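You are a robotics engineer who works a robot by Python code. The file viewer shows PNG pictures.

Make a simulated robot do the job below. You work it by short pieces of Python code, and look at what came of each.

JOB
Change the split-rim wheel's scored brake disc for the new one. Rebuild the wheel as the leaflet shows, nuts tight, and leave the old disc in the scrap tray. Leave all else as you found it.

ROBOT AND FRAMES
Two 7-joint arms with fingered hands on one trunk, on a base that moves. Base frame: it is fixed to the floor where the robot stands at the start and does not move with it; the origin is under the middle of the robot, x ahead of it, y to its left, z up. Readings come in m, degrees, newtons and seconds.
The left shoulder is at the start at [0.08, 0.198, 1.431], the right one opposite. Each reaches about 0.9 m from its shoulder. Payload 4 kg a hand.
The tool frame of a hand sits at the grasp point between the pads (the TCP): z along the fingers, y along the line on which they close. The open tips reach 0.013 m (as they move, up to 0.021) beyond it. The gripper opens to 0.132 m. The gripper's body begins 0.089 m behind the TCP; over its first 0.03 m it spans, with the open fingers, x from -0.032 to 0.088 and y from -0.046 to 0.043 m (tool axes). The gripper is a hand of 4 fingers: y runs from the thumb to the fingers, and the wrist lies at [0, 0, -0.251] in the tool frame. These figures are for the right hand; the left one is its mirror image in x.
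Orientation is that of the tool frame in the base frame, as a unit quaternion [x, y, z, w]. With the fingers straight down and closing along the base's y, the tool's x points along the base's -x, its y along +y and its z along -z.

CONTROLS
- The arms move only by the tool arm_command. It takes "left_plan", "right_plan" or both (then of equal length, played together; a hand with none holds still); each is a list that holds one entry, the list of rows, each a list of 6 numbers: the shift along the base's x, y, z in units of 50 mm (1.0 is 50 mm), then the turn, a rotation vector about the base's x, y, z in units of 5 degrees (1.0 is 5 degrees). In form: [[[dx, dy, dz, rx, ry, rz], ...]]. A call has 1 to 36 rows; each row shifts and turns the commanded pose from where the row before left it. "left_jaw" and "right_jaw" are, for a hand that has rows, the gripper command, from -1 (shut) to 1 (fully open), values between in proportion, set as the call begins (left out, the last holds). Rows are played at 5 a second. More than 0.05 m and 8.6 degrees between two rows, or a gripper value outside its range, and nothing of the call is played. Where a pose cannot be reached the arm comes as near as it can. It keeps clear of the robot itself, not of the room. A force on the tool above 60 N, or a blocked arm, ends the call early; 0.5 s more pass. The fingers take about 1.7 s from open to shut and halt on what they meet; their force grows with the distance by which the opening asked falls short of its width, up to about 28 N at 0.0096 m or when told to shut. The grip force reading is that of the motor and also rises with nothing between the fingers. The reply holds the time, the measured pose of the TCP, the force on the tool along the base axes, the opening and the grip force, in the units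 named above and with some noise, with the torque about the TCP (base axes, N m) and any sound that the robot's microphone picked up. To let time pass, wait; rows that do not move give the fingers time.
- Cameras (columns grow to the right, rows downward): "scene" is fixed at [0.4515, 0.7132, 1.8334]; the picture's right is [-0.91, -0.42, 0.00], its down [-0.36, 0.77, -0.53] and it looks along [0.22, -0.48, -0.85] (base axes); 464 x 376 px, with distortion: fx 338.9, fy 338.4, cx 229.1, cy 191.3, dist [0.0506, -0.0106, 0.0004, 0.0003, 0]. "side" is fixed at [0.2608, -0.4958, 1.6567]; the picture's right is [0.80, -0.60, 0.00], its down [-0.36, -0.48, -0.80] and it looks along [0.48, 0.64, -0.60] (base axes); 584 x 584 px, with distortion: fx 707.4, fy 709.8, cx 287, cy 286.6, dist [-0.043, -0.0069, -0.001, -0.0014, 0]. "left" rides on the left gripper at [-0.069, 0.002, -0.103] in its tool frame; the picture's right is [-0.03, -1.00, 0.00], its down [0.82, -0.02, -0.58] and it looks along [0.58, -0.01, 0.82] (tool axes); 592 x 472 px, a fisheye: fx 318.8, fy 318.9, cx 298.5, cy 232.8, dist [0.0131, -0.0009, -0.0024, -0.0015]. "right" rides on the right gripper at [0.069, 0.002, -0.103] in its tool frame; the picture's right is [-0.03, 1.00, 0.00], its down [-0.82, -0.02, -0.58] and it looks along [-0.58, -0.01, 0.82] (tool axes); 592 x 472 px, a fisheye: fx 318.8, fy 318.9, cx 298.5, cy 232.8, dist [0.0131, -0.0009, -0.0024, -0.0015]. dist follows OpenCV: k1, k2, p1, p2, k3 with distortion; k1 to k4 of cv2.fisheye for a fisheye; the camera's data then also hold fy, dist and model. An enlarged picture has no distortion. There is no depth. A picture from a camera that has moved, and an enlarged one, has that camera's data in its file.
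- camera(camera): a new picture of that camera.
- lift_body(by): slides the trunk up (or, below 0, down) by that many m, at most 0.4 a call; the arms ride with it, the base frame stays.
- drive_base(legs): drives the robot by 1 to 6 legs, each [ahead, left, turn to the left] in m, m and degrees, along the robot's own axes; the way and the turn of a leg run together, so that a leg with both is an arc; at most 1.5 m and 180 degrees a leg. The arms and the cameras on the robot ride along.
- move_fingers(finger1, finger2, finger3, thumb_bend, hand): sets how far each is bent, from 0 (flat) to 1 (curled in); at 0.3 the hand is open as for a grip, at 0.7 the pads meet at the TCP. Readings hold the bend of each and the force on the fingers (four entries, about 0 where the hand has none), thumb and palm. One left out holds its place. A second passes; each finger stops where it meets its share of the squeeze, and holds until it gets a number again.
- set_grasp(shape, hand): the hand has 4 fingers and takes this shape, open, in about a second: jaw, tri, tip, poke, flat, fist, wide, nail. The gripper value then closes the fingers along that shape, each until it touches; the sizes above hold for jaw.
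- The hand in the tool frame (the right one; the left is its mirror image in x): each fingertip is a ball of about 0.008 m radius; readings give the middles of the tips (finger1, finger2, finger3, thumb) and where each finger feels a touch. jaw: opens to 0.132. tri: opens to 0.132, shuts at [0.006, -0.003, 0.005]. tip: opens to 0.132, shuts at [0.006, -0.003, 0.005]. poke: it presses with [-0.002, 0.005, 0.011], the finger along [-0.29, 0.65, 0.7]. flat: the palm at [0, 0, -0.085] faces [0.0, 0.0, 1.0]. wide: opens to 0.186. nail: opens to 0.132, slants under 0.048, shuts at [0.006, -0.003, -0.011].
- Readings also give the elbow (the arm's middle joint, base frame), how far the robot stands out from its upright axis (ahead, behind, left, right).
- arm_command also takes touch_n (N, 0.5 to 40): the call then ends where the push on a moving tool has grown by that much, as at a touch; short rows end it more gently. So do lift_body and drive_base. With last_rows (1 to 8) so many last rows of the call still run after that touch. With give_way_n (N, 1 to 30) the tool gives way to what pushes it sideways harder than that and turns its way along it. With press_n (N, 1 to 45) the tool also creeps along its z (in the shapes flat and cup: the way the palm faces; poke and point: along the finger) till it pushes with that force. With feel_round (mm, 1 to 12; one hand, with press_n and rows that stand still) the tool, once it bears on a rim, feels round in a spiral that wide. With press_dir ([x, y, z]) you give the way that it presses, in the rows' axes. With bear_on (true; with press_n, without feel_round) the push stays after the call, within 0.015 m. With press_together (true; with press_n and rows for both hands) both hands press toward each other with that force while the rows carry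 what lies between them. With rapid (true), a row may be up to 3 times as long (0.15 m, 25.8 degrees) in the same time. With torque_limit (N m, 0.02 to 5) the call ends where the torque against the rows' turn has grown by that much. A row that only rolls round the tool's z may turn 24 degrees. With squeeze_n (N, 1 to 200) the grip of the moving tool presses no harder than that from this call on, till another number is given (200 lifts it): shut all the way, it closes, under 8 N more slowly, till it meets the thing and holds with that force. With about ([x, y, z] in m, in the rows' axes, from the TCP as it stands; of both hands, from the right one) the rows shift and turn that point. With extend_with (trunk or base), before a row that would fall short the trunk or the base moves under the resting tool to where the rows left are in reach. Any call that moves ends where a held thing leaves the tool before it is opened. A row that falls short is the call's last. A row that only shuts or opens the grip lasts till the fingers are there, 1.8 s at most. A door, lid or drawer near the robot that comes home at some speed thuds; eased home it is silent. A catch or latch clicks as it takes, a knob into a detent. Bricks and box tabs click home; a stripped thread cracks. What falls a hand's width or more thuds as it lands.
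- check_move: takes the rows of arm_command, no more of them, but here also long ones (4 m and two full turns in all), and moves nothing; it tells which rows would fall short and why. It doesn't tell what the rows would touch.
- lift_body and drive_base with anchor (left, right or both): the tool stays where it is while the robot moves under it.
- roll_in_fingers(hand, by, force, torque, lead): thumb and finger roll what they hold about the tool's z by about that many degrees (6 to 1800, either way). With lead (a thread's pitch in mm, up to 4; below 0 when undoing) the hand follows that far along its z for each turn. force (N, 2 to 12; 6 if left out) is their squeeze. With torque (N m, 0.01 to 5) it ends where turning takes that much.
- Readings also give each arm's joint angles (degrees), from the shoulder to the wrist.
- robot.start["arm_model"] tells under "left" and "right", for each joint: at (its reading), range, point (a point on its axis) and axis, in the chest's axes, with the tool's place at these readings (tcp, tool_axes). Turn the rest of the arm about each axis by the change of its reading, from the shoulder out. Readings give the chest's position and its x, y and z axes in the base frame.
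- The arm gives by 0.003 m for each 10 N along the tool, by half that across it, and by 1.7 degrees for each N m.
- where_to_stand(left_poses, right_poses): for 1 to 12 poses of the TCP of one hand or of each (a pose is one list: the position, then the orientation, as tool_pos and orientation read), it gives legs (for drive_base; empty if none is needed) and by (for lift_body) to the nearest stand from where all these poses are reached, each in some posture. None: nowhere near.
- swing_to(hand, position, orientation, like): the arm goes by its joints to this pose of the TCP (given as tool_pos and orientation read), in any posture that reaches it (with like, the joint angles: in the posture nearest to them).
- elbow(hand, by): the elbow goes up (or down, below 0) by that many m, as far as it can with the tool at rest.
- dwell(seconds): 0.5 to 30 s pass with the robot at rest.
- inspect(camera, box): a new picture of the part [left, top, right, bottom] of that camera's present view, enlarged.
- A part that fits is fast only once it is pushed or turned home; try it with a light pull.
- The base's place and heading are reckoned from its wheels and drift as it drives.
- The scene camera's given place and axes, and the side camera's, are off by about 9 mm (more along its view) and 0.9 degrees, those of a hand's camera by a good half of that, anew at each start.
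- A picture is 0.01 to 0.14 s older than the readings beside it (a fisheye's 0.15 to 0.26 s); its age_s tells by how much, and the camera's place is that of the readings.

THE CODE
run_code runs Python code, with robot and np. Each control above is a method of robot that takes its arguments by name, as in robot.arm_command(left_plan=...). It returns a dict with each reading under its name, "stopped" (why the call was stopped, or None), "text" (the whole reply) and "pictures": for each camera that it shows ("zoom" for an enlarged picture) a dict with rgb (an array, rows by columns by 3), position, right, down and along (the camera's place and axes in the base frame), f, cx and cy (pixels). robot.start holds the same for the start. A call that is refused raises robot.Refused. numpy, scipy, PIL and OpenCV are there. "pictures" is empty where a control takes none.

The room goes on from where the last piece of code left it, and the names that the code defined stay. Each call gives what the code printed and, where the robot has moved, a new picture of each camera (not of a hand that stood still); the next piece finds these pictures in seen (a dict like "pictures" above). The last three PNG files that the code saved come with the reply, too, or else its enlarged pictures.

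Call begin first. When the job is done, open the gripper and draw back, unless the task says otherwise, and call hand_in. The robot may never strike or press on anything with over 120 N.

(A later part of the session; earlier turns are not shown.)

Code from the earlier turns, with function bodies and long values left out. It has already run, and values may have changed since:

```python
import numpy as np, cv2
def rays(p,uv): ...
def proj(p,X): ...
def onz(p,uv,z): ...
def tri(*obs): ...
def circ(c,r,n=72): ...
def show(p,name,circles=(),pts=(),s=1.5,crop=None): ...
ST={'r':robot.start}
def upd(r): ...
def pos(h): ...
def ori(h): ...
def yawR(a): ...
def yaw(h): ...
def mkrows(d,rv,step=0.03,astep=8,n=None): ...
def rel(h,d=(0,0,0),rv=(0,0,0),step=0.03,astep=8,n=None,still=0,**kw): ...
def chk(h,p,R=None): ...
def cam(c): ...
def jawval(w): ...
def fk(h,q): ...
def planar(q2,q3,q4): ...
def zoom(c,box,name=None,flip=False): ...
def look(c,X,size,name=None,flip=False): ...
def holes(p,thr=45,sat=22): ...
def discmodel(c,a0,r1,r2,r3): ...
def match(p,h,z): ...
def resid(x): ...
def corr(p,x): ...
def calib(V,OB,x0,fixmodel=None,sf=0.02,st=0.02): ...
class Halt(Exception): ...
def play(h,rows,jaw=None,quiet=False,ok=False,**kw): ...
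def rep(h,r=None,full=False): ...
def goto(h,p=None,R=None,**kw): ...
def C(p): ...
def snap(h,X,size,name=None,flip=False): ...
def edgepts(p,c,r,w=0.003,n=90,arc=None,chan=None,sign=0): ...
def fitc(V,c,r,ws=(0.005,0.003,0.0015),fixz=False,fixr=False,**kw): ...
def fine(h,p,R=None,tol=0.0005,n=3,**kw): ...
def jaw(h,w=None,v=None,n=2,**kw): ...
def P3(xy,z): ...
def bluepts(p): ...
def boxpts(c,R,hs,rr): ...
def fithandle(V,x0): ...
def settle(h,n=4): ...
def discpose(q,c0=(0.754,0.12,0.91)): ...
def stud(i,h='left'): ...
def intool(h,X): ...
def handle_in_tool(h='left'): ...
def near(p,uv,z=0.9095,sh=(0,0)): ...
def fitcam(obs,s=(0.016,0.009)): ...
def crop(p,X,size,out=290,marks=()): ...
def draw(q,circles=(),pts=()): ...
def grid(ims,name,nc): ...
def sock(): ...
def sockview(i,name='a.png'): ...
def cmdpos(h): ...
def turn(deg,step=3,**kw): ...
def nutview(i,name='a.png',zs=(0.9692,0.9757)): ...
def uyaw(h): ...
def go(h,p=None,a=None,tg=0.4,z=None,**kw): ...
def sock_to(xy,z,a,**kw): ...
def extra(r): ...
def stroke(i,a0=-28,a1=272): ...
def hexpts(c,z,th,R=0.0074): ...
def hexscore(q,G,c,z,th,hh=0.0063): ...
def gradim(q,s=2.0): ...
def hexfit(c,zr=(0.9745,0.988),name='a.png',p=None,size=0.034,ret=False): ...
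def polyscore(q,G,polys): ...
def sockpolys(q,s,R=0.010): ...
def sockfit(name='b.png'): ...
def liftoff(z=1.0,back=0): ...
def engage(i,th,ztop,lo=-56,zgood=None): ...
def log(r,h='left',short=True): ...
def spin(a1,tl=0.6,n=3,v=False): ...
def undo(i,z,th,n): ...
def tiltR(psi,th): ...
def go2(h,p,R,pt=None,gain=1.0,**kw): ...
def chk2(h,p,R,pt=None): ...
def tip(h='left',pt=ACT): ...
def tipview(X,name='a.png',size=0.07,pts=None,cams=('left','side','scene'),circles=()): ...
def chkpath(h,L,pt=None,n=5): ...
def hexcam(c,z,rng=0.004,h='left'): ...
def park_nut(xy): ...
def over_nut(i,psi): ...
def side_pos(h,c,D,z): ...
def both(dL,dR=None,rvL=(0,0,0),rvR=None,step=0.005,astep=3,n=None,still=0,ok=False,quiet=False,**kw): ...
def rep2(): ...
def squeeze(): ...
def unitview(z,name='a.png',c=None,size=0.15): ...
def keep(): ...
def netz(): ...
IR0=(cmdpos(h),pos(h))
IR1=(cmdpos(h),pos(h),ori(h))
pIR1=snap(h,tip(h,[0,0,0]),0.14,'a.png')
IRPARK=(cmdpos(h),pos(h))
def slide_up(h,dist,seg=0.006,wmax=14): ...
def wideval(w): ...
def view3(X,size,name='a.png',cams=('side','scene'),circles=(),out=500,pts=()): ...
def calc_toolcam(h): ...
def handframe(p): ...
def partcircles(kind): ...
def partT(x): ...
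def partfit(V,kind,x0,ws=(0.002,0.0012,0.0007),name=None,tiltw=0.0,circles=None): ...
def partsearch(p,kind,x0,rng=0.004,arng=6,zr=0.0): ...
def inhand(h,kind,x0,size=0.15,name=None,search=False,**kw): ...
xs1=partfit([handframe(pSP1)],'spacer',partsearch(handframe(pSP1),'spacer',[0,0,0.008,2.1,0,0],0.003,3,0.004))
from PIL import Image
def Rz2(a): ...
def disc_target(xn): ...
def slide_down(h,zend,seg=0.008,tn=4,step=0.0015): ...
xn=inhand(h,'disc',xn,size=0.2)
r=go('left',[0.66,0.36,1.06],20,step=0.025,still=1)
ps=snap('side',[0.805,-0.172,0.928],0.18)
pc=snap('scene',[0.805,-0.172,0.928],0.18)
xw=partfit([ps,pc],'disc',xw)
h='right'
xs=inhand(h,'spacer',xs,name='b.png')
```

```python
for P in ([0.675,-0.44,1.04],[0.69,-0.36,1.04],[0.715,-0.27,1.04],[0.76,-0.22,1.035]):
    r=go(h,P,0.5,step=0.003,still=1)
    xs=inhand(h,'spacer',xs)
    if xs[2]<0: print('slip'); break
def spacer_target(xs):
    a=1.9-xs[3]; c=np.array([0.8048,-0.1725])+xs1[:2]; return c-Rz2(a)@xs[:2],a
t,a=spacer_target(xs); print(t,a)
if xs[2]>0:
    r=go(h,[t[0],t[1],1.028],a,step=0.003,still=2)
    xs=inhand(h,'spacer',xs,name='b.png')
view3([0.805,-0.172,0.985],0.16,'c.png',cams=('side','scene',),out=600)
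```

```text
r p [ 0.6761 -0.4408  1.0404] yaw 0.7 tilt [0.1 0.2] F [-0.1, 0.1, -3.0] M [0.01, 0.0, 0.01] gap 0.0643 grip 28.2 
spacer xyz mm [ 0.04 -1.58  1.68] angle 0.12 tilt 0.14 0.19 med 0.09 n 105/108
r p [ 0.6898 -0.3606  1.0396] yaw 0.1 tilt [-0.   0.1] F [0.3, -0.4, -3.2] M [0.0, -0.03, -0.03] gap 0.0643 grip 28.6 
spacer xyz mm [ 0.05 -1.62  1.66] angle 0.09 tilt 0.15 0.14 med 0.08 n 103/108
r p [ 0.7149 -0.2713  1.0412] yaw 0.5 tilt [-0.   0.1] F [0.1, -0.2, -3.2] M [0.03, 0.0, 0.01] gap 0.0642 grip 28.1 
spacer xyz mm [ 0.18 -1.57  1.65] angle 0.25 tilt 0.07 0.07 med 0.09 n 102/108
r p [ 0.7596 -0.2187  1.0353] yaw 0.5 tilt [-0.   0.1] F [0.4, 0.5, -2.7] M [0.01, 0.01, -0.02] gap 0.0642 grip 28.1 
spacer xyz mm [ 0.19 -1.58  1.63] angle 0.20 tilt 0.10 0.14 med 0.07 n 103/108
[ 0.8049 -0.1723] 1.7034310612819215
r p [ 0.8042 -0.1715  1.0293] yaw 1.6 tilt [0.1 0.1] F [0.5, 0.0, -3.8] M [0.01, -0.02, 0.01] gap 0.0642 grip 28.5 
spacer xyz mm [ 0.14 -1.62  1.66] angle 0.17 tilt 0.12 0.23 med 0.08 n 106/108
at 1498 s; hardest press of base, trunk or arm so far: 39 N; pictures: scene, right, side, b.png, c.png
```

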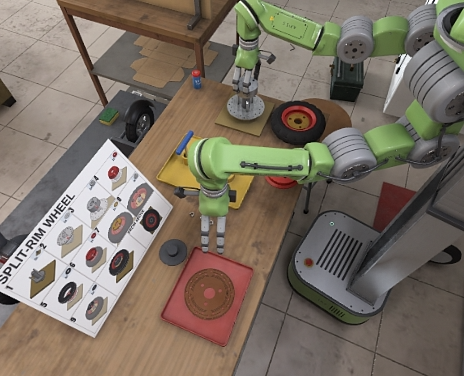

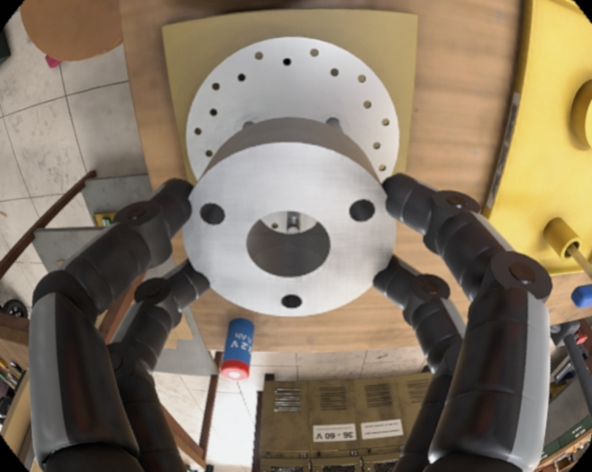

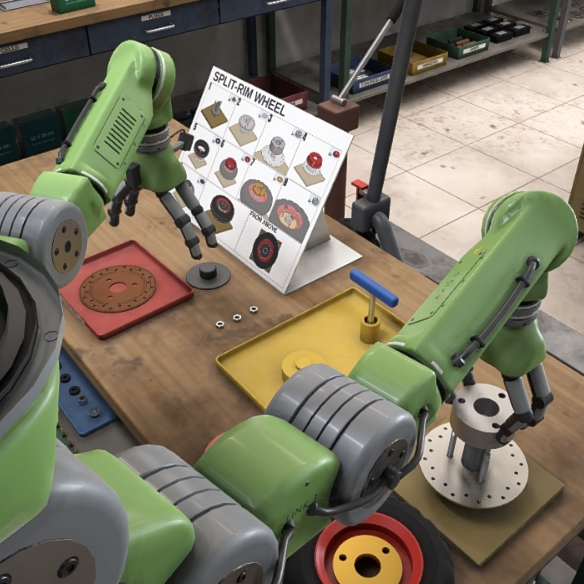

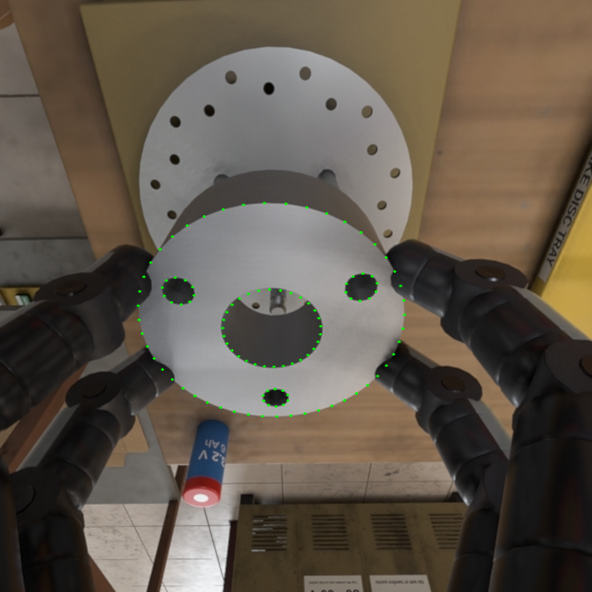

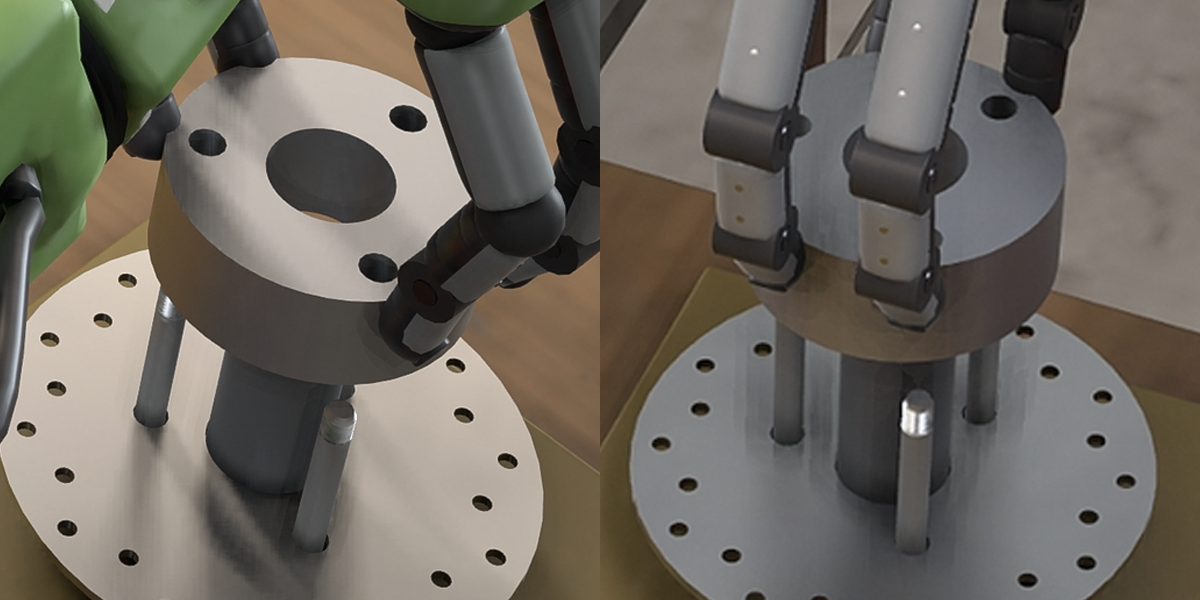

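```python
r=go(h,[t[0],t[1],1.0105],a,step=0.002,still=2,touch_n=3)
def worldfit(kind,x0,size=0.12,name=None):
    X=np.array(x0[:3]); ps=snap('side',X,size); pc=snap('scene',X,size)
    x=partfit([ps,pc],kind,np.array(x0,float),tiltw=0.3)
    if name:
        Image.fromarray(np.hstack([cv2.resize(np.asarray(i),(int(np.asarray(i).shape[1]*580/np.asarray(i).shape[0]),580)) for i in ST['ims']])).save(name)
    return x
xw=worldfit('spacer',[0.8048,-0.1726,pos(h)[2]+0.0016,2.0,0,0],name='a.png')
```

```text
r p [ 0.8052 -0.172   1.0111] yaw 1.6 tilt [-0.   0.1] F [-0.9, 0.4, -3.6] M [0.01, 0.02, 0.0] gap 0.0642 grip 28.0 
spacer xyz mm [ 804.61 -172.15 1012.22] angle 2.01 tilt -0.01 0.23 med 0.12 n 143/216
at 1501 s; hardest press of base, trunk or arm so far: 39 N; pictures: scene, right, side, a.png
```

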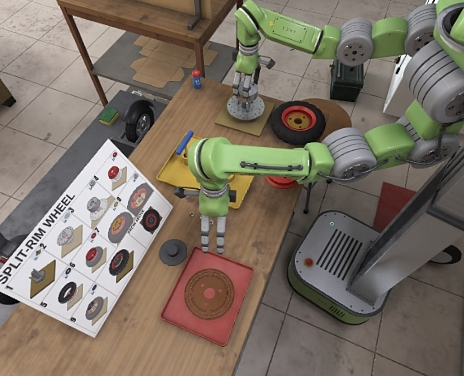

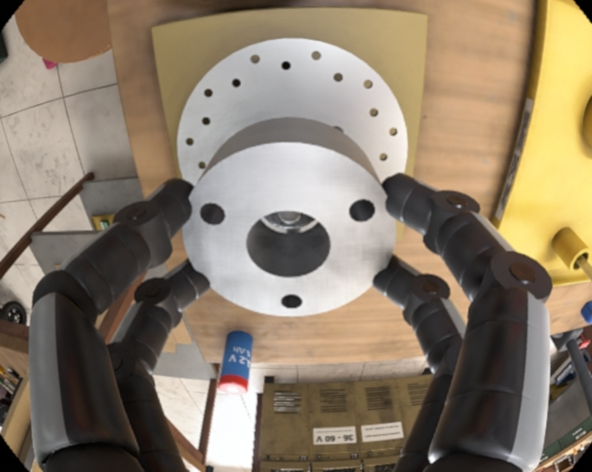

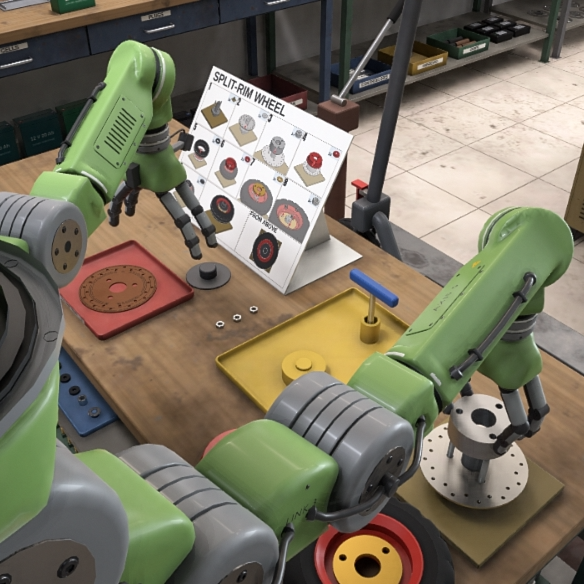

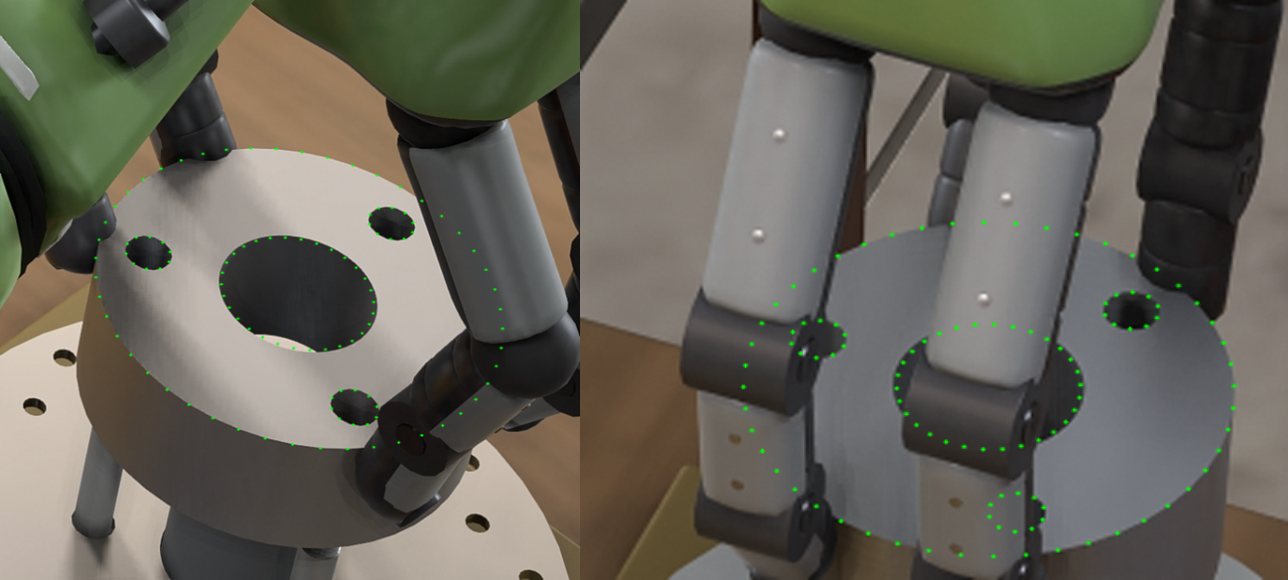

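```python
r=rel(h,(0.0001,-0.0003,-0.012),step=0.001,touch_n=3,still=1); print(r['stopped'])
if not r['stopped']:
    r=slide_down(h,0.953)
r=robot.dwell(seconds=0.6); upd(r); rep(h,r,True)
xs=inhand(h,'spacer',xs)
view3([0.805,-0.172,0.95],0.18,'c.png',cams=('side','scene',),out=600)
```

```text
r p [ 0.8053 -0.1723  0.998 ] yaw 1.6 tilt [-0.   0.1] F [0.0, -0.4, -2.4] M [-0.01, -0.04, -0.01] gap 0.0642 grip 27.8 
None
   z 0.9916 F [-0.1, 0.4, -3.1] M [0.04, 0.02, -0.05] 
   z 0.9837 F [0.3, 0.2, -3.5] M [-0.01, -0.01, -0.02] 
   z 0.9746 F [-0.1, -0.7, -2.7] M [-0.01, 0.01, -0.04] 
   z 0.9688 F [0.9, 0.3, -3.7] M [-0.01, 0.03, 0.0] 
   z 0.9594 F [-0.3, 0.1, -3.2] M [-0.03, 0.0, 0.01] 
   z 0.9566 F [0.3, 1.0, -2.4] M [-0.04, 0.02, 0.0] STOP
r p [ 0.8042 -0.1727  0.9566] yaw 1.6 tilt [0.1 0. ] F [0.7, 0.1, -2.0] M [-0.02, -0.01, 0.03] gap 0.0642 grip 27.9 
  ff [28.3, 29.3, 28.4, 0.1, 29.6, 0.0] bend [0.51, 0.51, 0.5, 0.5] tips [[0.0183, 0.0384, 0.0047], [-0.0179, 0.0391, 0.0052], [-0.0175, -0.0413, 0.0044], [0.019, -0.0407, 0.0046]] q [-21.5, 38.3, 16.0, 41.3, 140.7, 117.3, 60.7]
spacer xyz mm [ 0.2 -1.6  1.5] angle 0.18 tilt 0.11 -0.06 med 0.08 n 83/108
at 1516 s; hardest press of base, trunk or arm so far: 39 N; pictures: scene, right, side, c.png
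```

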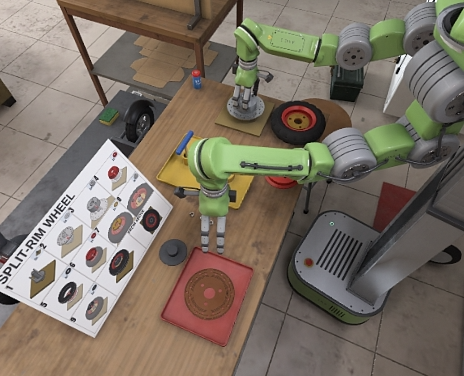

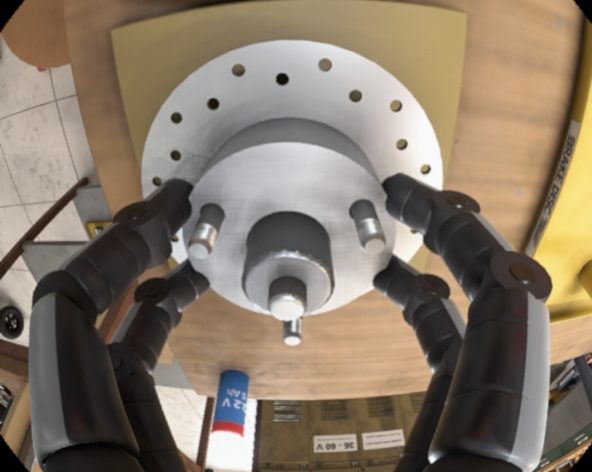

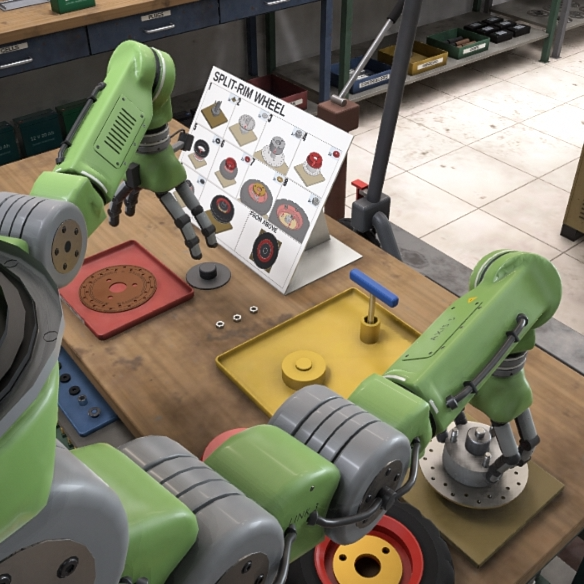

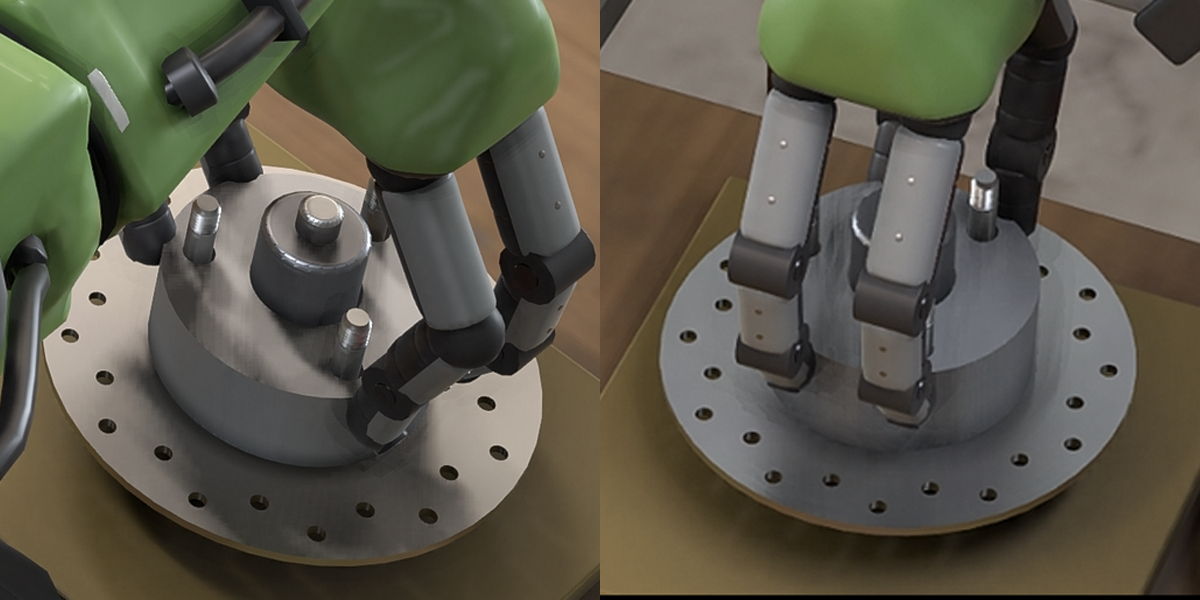

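```python
r=rel(h,(0,0,-0.0005),still=1)
r=jaw(h,0.09,n=3)
r=go(h,z=1.02,step=0.012)
r=jaw(h,v=1,n=2)
xw=worldfit('spacer',[0.8048,-0.1726,0.958,2.0,0,0])
r=go(h,[0.66,-0.04,1.02],0,step=0.025)
r=go(h,[0.58,0.0301,0.96],0,step=0.02,still=2)
print(IR0,IR1,IRPARK)
xr1=partfit([handframe(pIR1)],'rim',partsearch(handframe(pIR1),'rim',np.array([0,-0.001,0.004,2,0,0]),0.003,3,0.004),name='a.png')
pr=snap(h,[0.58,0.03,0.906],0.16)
xr=partfit([pr],'rim',partsearch(pr,'rim',np.array([0.58,0.029,0.906,2,0,0]),0.003,3,0.004),name='b.png')
```

```text
r p [ 0.8042 -0.1727  0.9566] yaw 1.6 tilt [0.1 0. ] F [0.0, 0.2, -1.6] M [-0.04, 0.0, 0.02] gap 0.0642 grip 28.4 
r p [ 0.8038 -0.1724  0.9569] yaw 1.6 tilt [0.1 0.1] F [-0.6, -0.4, 0.2] M [-0.01, -0.01, 0.01] gap 0.0891 grip 0.1 
r p [ 0.8036 -0.1725  1.0183] yaw 1.6 tilt [0.1 0.1] F [-0.6, 0.3, -0.9] M [-0.01, -0.01, -0.01] gap 0.0891 grip 0.1 
r p [ 0.8037 -0.1725  1.0181] yaw 1.6 tilt [0.1 0.1] F [0.4, -0.3, 0.0] M [0.01, 0.0, 0.02] gap 0.1319 grip 0.1 
spacer xyz mm [ 804.81 -172.69  958.57] angle 2.04 tilt -0.24 -0.01 med 0.08 n 149/216
r p [ 0.6603 -0.0411  1.0202] yaw -0.0 tilt [0.1 0. ] F [1.1, 0.3, -0.3] M [-0.02, 0.0, 0.01] gap 0.1319 grip 0.1 
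r p [0.5791 0.0293 0.9611] yaw -0.0 tilt [ 0.1 -0.1] F [-0.3, -0.5, -0.3] M [0.03, -0.01, -0.04] gap 0.1319 grip 0.2 
(array([ 0.8052, -0.1741,  0.9583]), array([ 0.8055, -0.1729,  0.958 ])) (array([ 0.805 , -0.1728,  1.0272]), array([ 0.807 , -0.1727,  1.0277]), Rotation.from_matrix(array([[-1.   , -0.002,  0.002],
                            [-0.002,  1.   , -0.002],
                            [-0.002, -0.002, -1.   ]]))) (array([0.58  , 0.0301, 0.902 ]), array([0.5802, 0.0293, 0.9017]))
rim xyz mm [ 0.14 -1.34  3.82] angle 1.68 tilt 0.24 -0.25 med 0.11 n 92/108
rim xyz mm [579.79  28.62 905.73] angle 1.88 tilt 0.17 -0.35 med 0.10 n 103/108
at 1526 s; hardest press of base, trunk or arm so far: 39 N; pictures: scene, right, side, a.png, b.png
```

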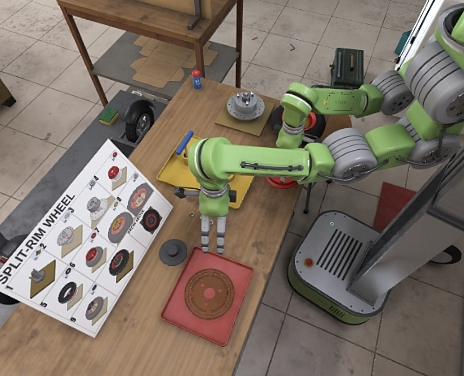

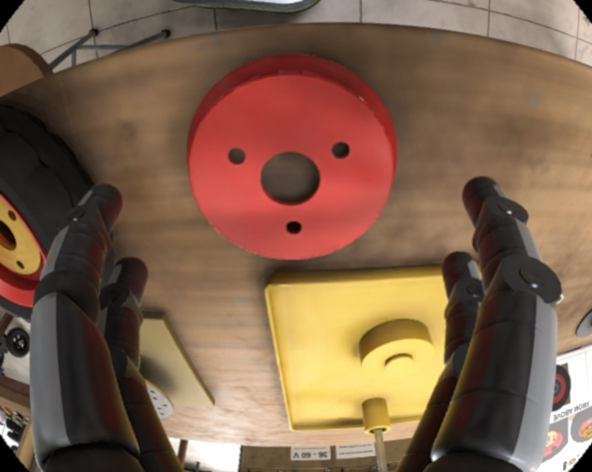

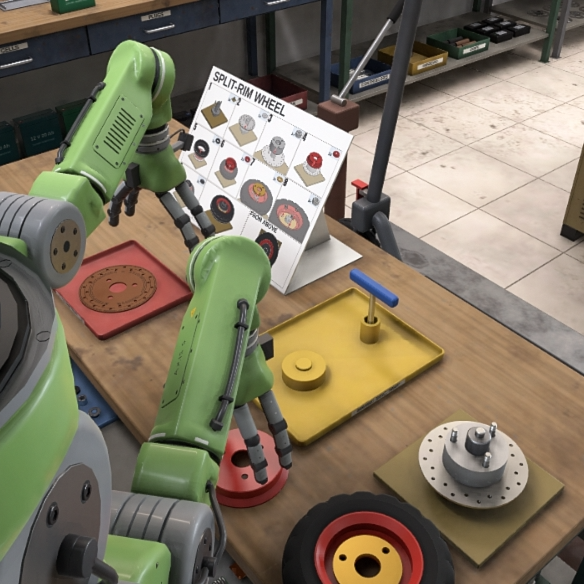

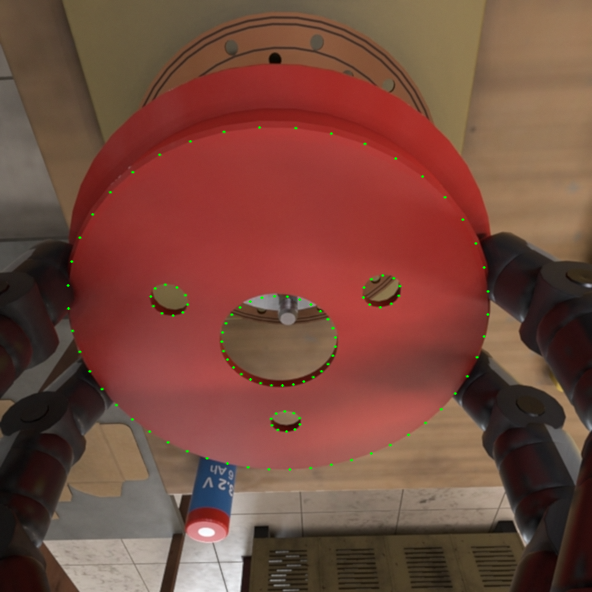

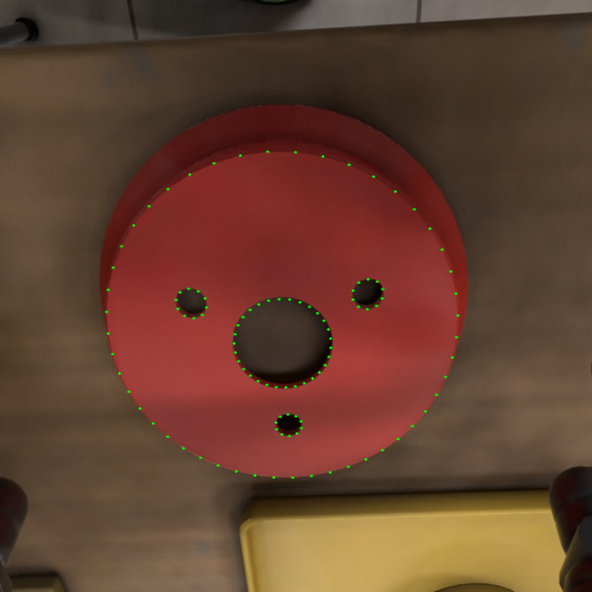

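```python
r=go(h,[0.58,0.0301,0.902],0,step=0.005,still=1,touch_n=3)
r=jaw(h,0.09,n=4,squeeze_n=10)
r=jaw(h,v=-1,n=4,squeeze_n=200); rep(h,r,True)
xr=inhand(h,'rim',xr1,search=True)
r=go(h,z=0.93,step=0.004,still=1)
xr=inhand(h,'rim',xr)
r=go(h,[0.62,0.0,1.02],0,step=0.007,still=1)
xr=inhand(h,'rim',xr)
def rim_target(xr):
    a=2.0-xr[3]; c=np.array([0.8048,-0.1725])+xs1[:2]; return c-Rz2(a)@xr[:2],a
t,a=rim_target(xr); print(t,a)
r=go(h,[t[0],t[1],1.02],a,step=0.007,still=2)
xr=inhand(h,'rim',xr,name='b.png')
xw=worldfit('rim',[0.8048,-0.1726,pos(h)[2]+xr[2],2.0,0,0],size=0.15,name='a.png')
```

```text
r p [0.5791 0.0308 0.9027] yaw -0.0 tilt [-0.1  0. ] F [-0.6, -0.1, 0.6] M [0.0, 0.0, 0.01] gap 0.1319 grip 0.0 
r p [0.5788 0.0304 0.9025] yaw -0.0 tilt [-0.1  0.1] F [0.5, -0.4, -0.5] M [-0.02, 0.03, 0.0] gap 0.0984 grip 10.2 
r p [0.5788 0.0303 0.9024] yaw -0.0 tilt [-0.1  0. ] F [-0.6, -0.6, -0.7] M [-0.06, 0.02, -0.01] gap 0.0953 grip 28.0 
r p [0.5788 0.0303 0.9024] yaw -0.0 tilt [-0.1  0. ] F [-0.6, -0.6, -0.7] M [-0.06, 0.02, -0.01] gap 0.0953 grip 28.0 
  ff [25.3, 24.4, 25.4, 0.1, 23.3, 0.1] bend [0.42, 0.42, 0.41, 0.43] tips [[0.0182, 0.0551, 0.0061], [-0.0181, 0.054, 0.0057], [-0.0175, -0.057, 0.0055], [0.0186, -0.0571, 0.0062]] q [-53.4, 11.3, 21.7, 68.3, 135.3, 126.3, 88.8]
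rim xyz mm [-0.5  -2.04  2.86] angle 1.73 tilt 0.17 0.06 med 0.10 n 99/108
  > stopped in row 8 (right hand): the held thing left the tool; the commanded pose is now the measured one
r p [0.5794 0.0306 0.9296] yaw -0.0 tilt [-0.1  0.1] F [-0.8, 0.1, -0.5] M [0.02, -0.03, -0.02] gap 0.0116 grip 0.1 STOP
  ff [0.1, 0.0, 0.0, 0.0, 0.1, 0.0] bend [0.69, 0.67, 0.67, 0.64] tips [[0.0182, 0.0114, 0.0043], [-0.018, 0.0125, 0.0058], [-0.0179, -0.0131, 0.005], [0.0175, -0.0181, 0.0062]] q [-53.4, 10.1, 25.8, 69.3, 131.0, 133.1, 84.4]
Traceback (most recent call last):
  File "code127", line 5, in <module>
    r=go(h,z=0.93,step=0.004,still=1)
  File "code51", line 15, in go
    return play(h,rows+[[0]*6]*still,**kw)
  File "code24", line 10, in play
    if bad: rep(h,r,True); raise Halt(str(r['stopped']))
                           ^^^^^^^^^^^^^^^^^^^^^^^^^^^^^
Halt: stopped in row 8 (right hand): the held thing left the tool; the commanded pose is now the measured one
at 1534 s; hardest press of base, trunk or arm so far: 39 N; pictures: scene, right, side, 2505_zoom.png
```

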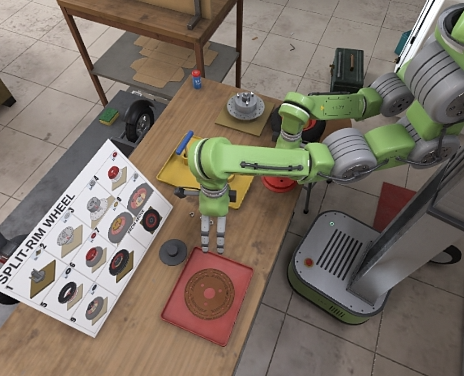

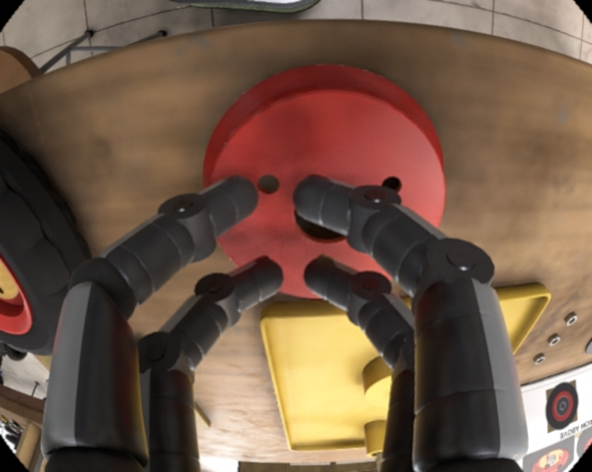

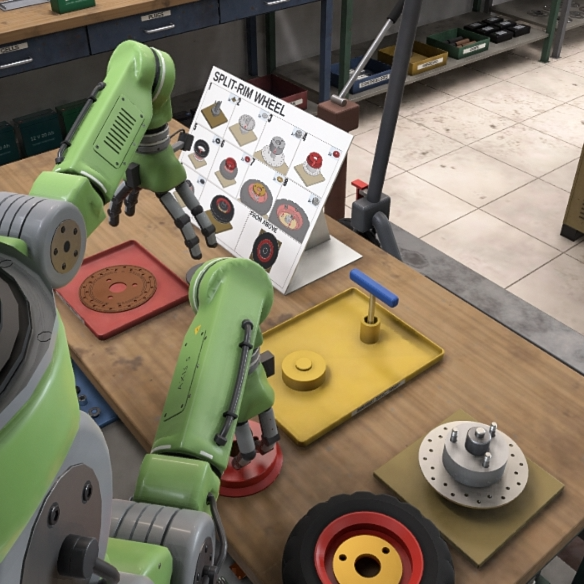

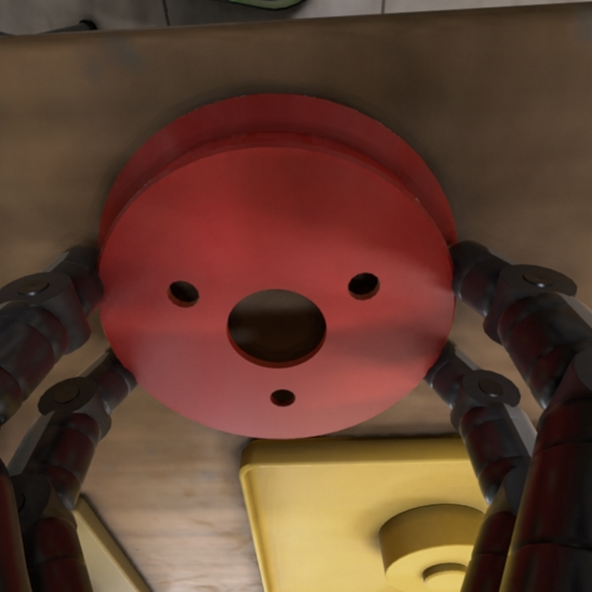

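```python
r=go(h,z=0.95,step=0.01)
r=jaw(h,v=1,n=3)
pr=snap(h,[0.58,0.04,0.906],0.18)
xr=partfit([pr],'rim',partsearch(pr,'rim',np.array([0.578,0.042,0.906,-3,0,0]),0.006,6,0.002),name='b.png')
view3([0.58,0.04,0.90],0.2,'c.png',cams=('side','scene',),out=600)
```

```text
r p [0.5786 0.0307 0.9511] yaw -0.0 tilt [0.  0.1] F [-0.4, -0.1, 0.8] M [0.01, 0.03, -0.03] gap 0.0 grip 27.9 
r p [0.5789 0.0311 0.9513] yaw -0.0 tilt [-0.1  0.1] F [0.3, 0.7, -0.6] M [0.0, 0.05, -0.02] gap 0.1315 grip 0.1 
rim xyz mm [583.64  46.88 905.97] angle -1.55 tilt 0.12 -0.16 med 0.10 n 105/108
at 1537 s; hardest press of base, trunk or arm so far: 39 N; pictures: scene, right, side, b.png, c.png
```

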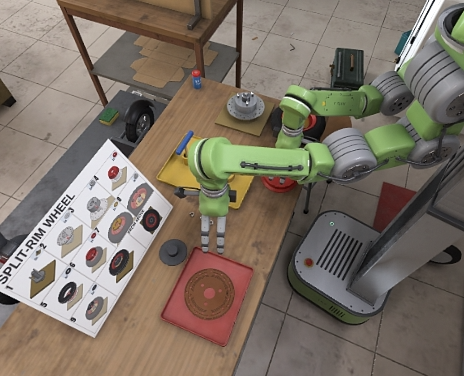

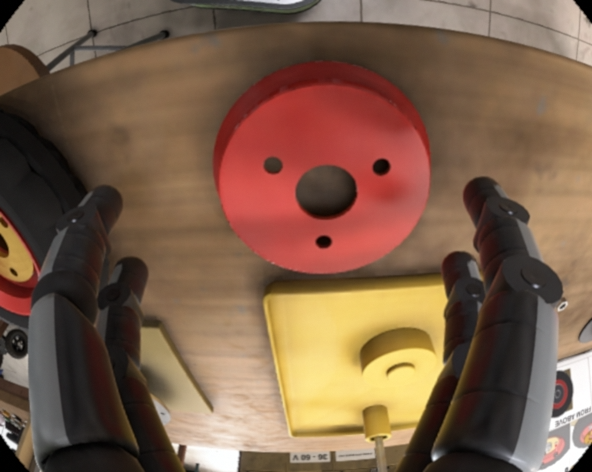

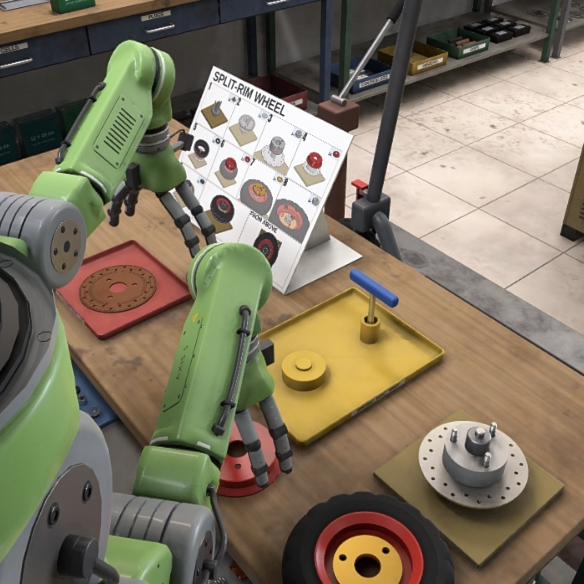

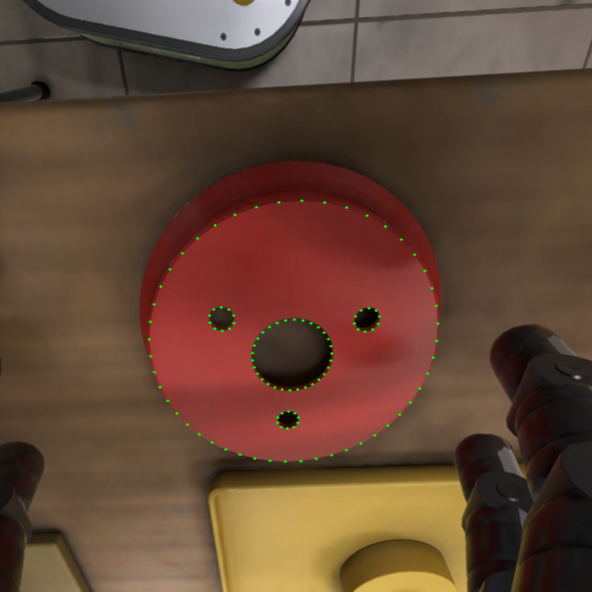

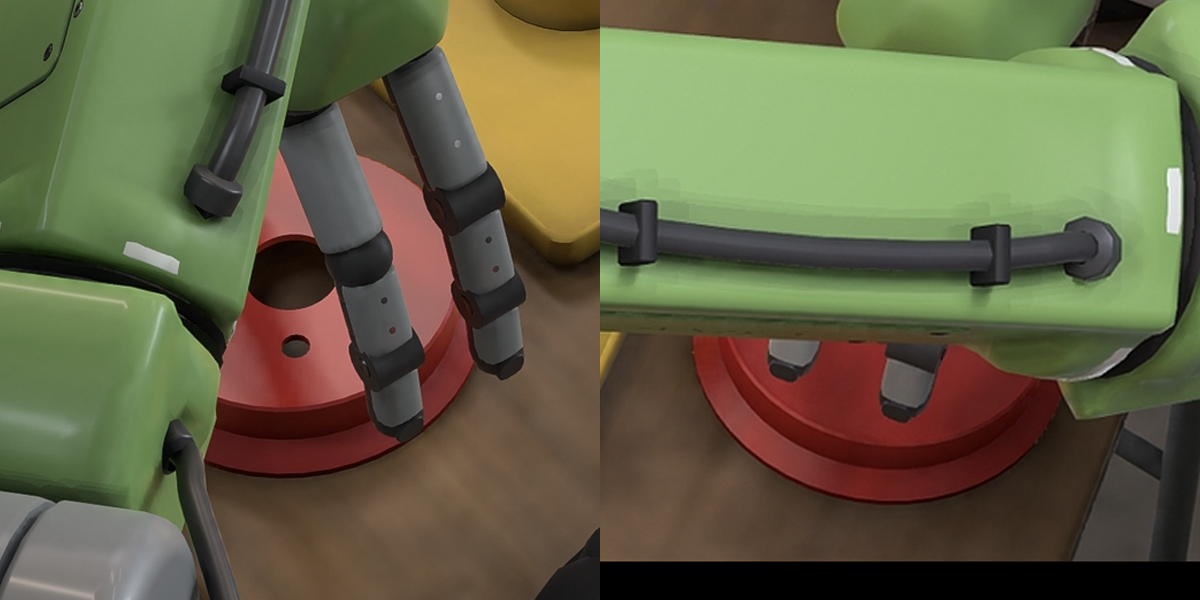

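```python
r=go(h,[0.5836,0.0482,0.925],-3.3,step=0.006,still=2)
x=inhand(h,'rim',np.array([0,-0.0013,-0.019,1.7,0,0]),size=0.17,search=True)
d=Rz2(yaw(h))@(x[:2]-np.array([0.0001,-0.0013]))
r=rel(h,(d[0],d[1],x[2]-0.0042),step=0.003,still=2,touch_n=3)
x=inhand(h,'rim',np.array([0,-0.0013,0.004,1.7,0,0]),search=True)
r=jaw(h,v=-1,n=5,squeeze_n=16); rep(h,r,True); print(r.get('right_touch'))
xr=inhand(h,'rim',x)
for k in range(2):
    r=rel(h,(0,0,0.003),step=0.0015,still=2); rep(h,r,True); print(r.get('right_touch'))
    xr=inhand(h,'rim',xr)
view3([0.584,0.047,0.90],0.16,'c.png',cams=('side',),out=700)
```

```text
r p [0.5822 0.0481 0.9255] yaw -2.9 tilt [-0.1 -0.2] F [-0.1, 0.3, 0.6] M [0.0, -0.01, 0.0] gap 0.1315 grip 0.0 
rim xyz mm [  0.25  -1.19 -19.15] angle 1.21 tilt -0.00 0.37 med 0.15 n 98/108
r p [0.5834 0.0473 0.9025] yaw -2.9 tilt [-0.1 -0.2] F [0.4, -0.5, -0.2] M [-0.04, -0.01, -0.01] gap 0.1315 grip 0.0 
rim xyz mm [-0.57 -1.91  3.74] angle 1.57 tilt 0.33 -0.02 med 0.12 n 103/108
r p [0.5834 0.0472 0.9025] yaw -2.9 tilt [-0.1 -0.2] F [-0.5, -0.1, -0.3] M [-0.01, -0.02, 0.0] gap 0.0975 grip 16.1 
r p [0.5834 0.0472 0.9025] yaw -2.9 tilt [-0.1 -0.2] F [-0.5, -0.1, -0.3] M [-0.01, -0.02, 0.0] gap 0.0975 grip 16.1 
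  ff [14.3, 14.3, 13.7, 0.0, 14.8, 0.1] bend [0.41, 0.42, 0.41, 0.41] tips [[0.0176, 0.0562, 0.0054], [-0.0177, 0.055, 0.005], [-0.0179, -0.0565, 0.0055], [0.0198, -0.0572, 0.006]] q [-54.7, 15.5, 19.0, 65.4, 136.3, 124.3, 94.3]
[[0.017, 0.0507, 0.0059], [-0.0165, 0.05, 0.0062], [-0.0164, -0.0515, 0.0062], [0.0164, -0.0523, 0.0039]]
rim xyz mm [-0.63 -1.74  3.64] angle 1.30 tilt 0.34 0.03 med 0.12 n 101/108
r p [0.5843 0.048  0.9038] yaw -2.9 tilt [-0.1 -0.2] F [-1.0, 0.8, -1.0] M [0.01, 0.05, -0.02] gap 0.0972 grip 15.8 
r p [0.5843 0.048  0.9038] yaw -2.9 tilt [-0.1 -0.2] F [-1.0, 0.8, -1.0] M [0.01, 0.05, -0.02] gap 0.0972 grip 15.8 
  ff [14.4, 14.4, 13.6, 0.0, 14.7, 0.0] bend [0.41, 0.41, 0.41, 0.41] tips [[0.0176, 0.0562, 0.0054], [-0.0177, 0.055, 0.005], [-0.0179, -0.0565, 0.0055], [0.0198, -0.0572, 0.006]] q [-54.7, 15.5, 19.3, 65.5, 136.1, 124.8, 94.0]
[[0.0169, 0.0508, 0.0062], [-0.0174, 0.05, 0.0062], [-0.0171, -0.0521, 0.0063], [0.0167, -0.0524, 0.0034]]
rim xyz mm [-0.63 -1.68  3.52] angle 1.28 tilt 0.48 0.12 med 0.10 n 98/108
r p [0.5833 0.0478 0.909 ] yaw -3.3 tilt [-0.1 -0.2] F [0.4, 0.1, -1.2] M [-0.03, 0.0, 0.01] gap 0.0972 grip 15.7 
r p [0.5833 0.0478 0.909 ] yaw -3.3 tilt [-0.1 -0.2] F [0.4, 0.1, -1.2] M [-0.03, 0.0, 0.01] gap 0.0972 grip 15.7 
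  ff [14.4, 14.4, 13.7, 0.1, 14.7, 0.0] bend [0.41, 0.41, 0.41, 0.41] tips [[0.0176, 0.0562, 0.0054], [-0.0177, 0.055, 0.005], [-0.0179, -0.0565, 0.0055], [0.0198, -0.0572, 0.006]] q [-54.7, 15.2, 19.8, 65.9, 135.4, 125.9, 93.9]
[[0.0173, 0.051, 0.0072], [-0.0171, 0.0505, 0.006], [-0.0171, -0.0524, 0.006], [0.0175, -0.0521, 0.0042]]
rim xyz mm [-0.63 -1.65  3.53] angle 1.19 tilt 0.31 0.08 med 0.09 n 98/108
at 1546 s; hardest press of base, trunk or arm so far: 39 N; pictures: scene, right, side, c.png
```

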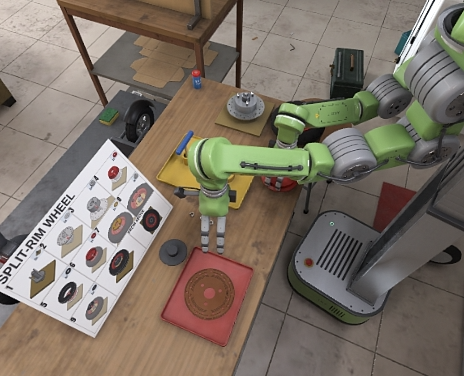

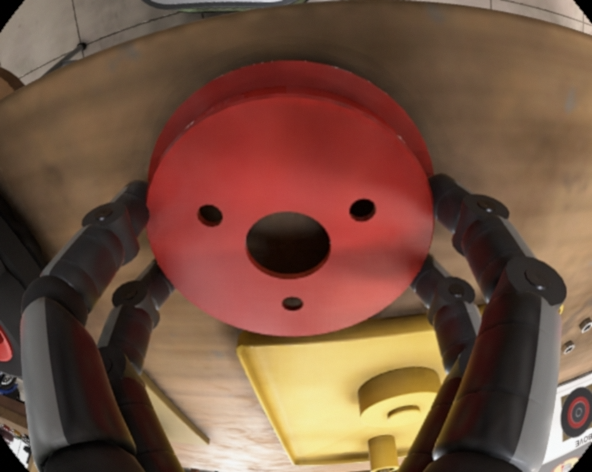

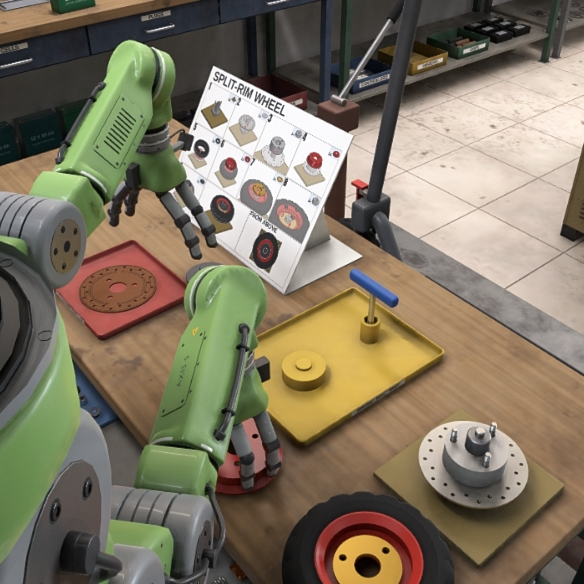

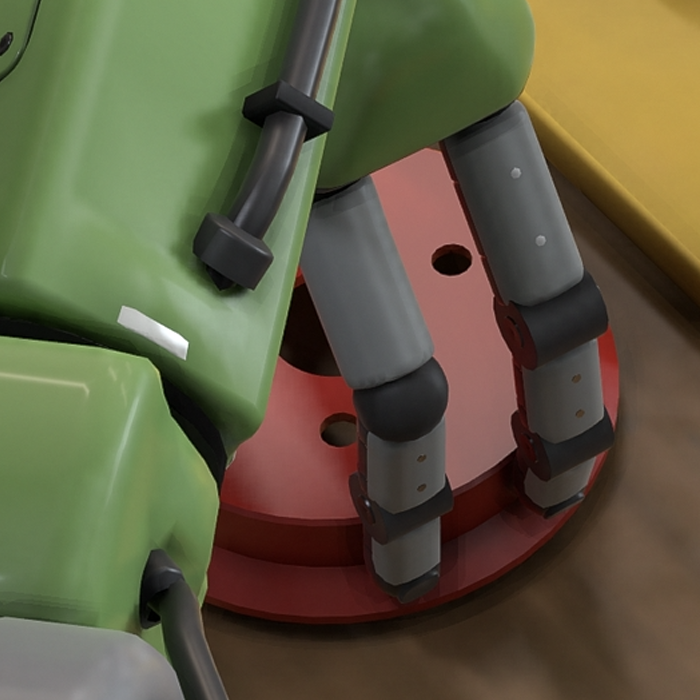

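```python
ok=True
for P,a in (([0.5835,0.047,0.92],-3),([0.59,0.04,0.94],-2),([0.65,-0.02,0.97],-1),([0.71,-0.07,1.015],0.5)):
    r=go(h,P,a,step=0.003,still=1)
    xr=inhand(h,'rim',xr)
    if xr[2]<0.0022: ok=False; print('creep'); break
def rim_target(xr):
    a=2.0-xr[3]; c=np.array([0.8048,-0.1725])+xs1[:2]; return c-Rz2(a)@xr[:2],a
if ok:
    t,a=rim_target(xr); print(t,a)
    r=go(h,[t[0],t[1],1.018],a,step=0.003,still=2)
    xr=inhand(h,'rim',xr,name='b.png')
    r=go(h,z=0.990,step=0.003,still=2,touch_n=3)
    xw=worldfit('rim',[0.8048,-0.1726,pos(h)[2]+xr[2],2.0,0,0],size=0.15,name='a.png')
```

```text
r p [0.5829 0.048  0.9207] yaw -2.7 tilt [-0.  -0.2] F [-0.4, 0.6, -1.3] M [0.02, 0.0, -0.04] gap 0.0972 grip 15.5 
rim xyz mm [-0.68 -1.67  3.56] angle 1.23 tilt 0.34 0.32 med 0.10 n 99/108
r p [0.5906 0.04   0.9395] yaw -2.4 tilt [ 0.2 -0. ] F [-1.5, 0.9, -0.9] M [0.02, -0.05, 0.01] gap 0.0971 grip 15.9 
rim xyz mm [-0.73 -1.66  3.63] angle 1.17 tilt 0.22 0.14 med 0.13 n 103/108
r p [ 0.6491 -0.0196  0.9702] yaw -0.8 tilt [ 0.1 -0.1] F [0.4, 0.6, -0.8] M [-0.01, 0.0, 0.02] gap 0.0971 grip 16.5 
rim xyz mm [-0.58 -1.71  3.5 ] angle 1.33 tilt 0.24 0.07 med 0.11 n 101/108
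r p [ 0.7088 -0.0713  1.0161] yaw 0.2 tilt [ 0.  -0.2] F [0.5, -0.1, -1.7] M [0.0, 0.03, -0.01] gap 0.0967 grip 16.1 
rim xyz mm [-0.6  -1.79  3.58] angle 1.27 tilt 0.34 0.01 med 0.11 n 95/108
[ 0.8057 -0.172 ] 0.7335939671435159
r p [ 0.809  -0.1725  1.0159] yaw 1.0 tilt [-0.2  0.1] F [0.4, -0.9, -1.7] M [0.0, -0.01, 0.01] gap 0.0966 grip 15.7 
rim xyz mm [-0.58 -1.76  3.52] angle 1.25 tilt 0.21 -0.15 med 0.11 n 89/108
r p [ 0.8073 -0.1723  0.9907] yaw 1.0 tilt [-0.2  0.1] F [0.1, -0.9, -0.9] M [0.01, -0.03, -0.01] gap 0.0966 grip 16.1 
rim xyz mm [ 805.93 -172.7   994.68] angle 3.73 tilt -0.59 -1.23 med 0.21 n 128/216
at 1578 s; hardest press of base, trunk or arm so far: 39 N; pictures: scene, right, side, b.png, a.png
```

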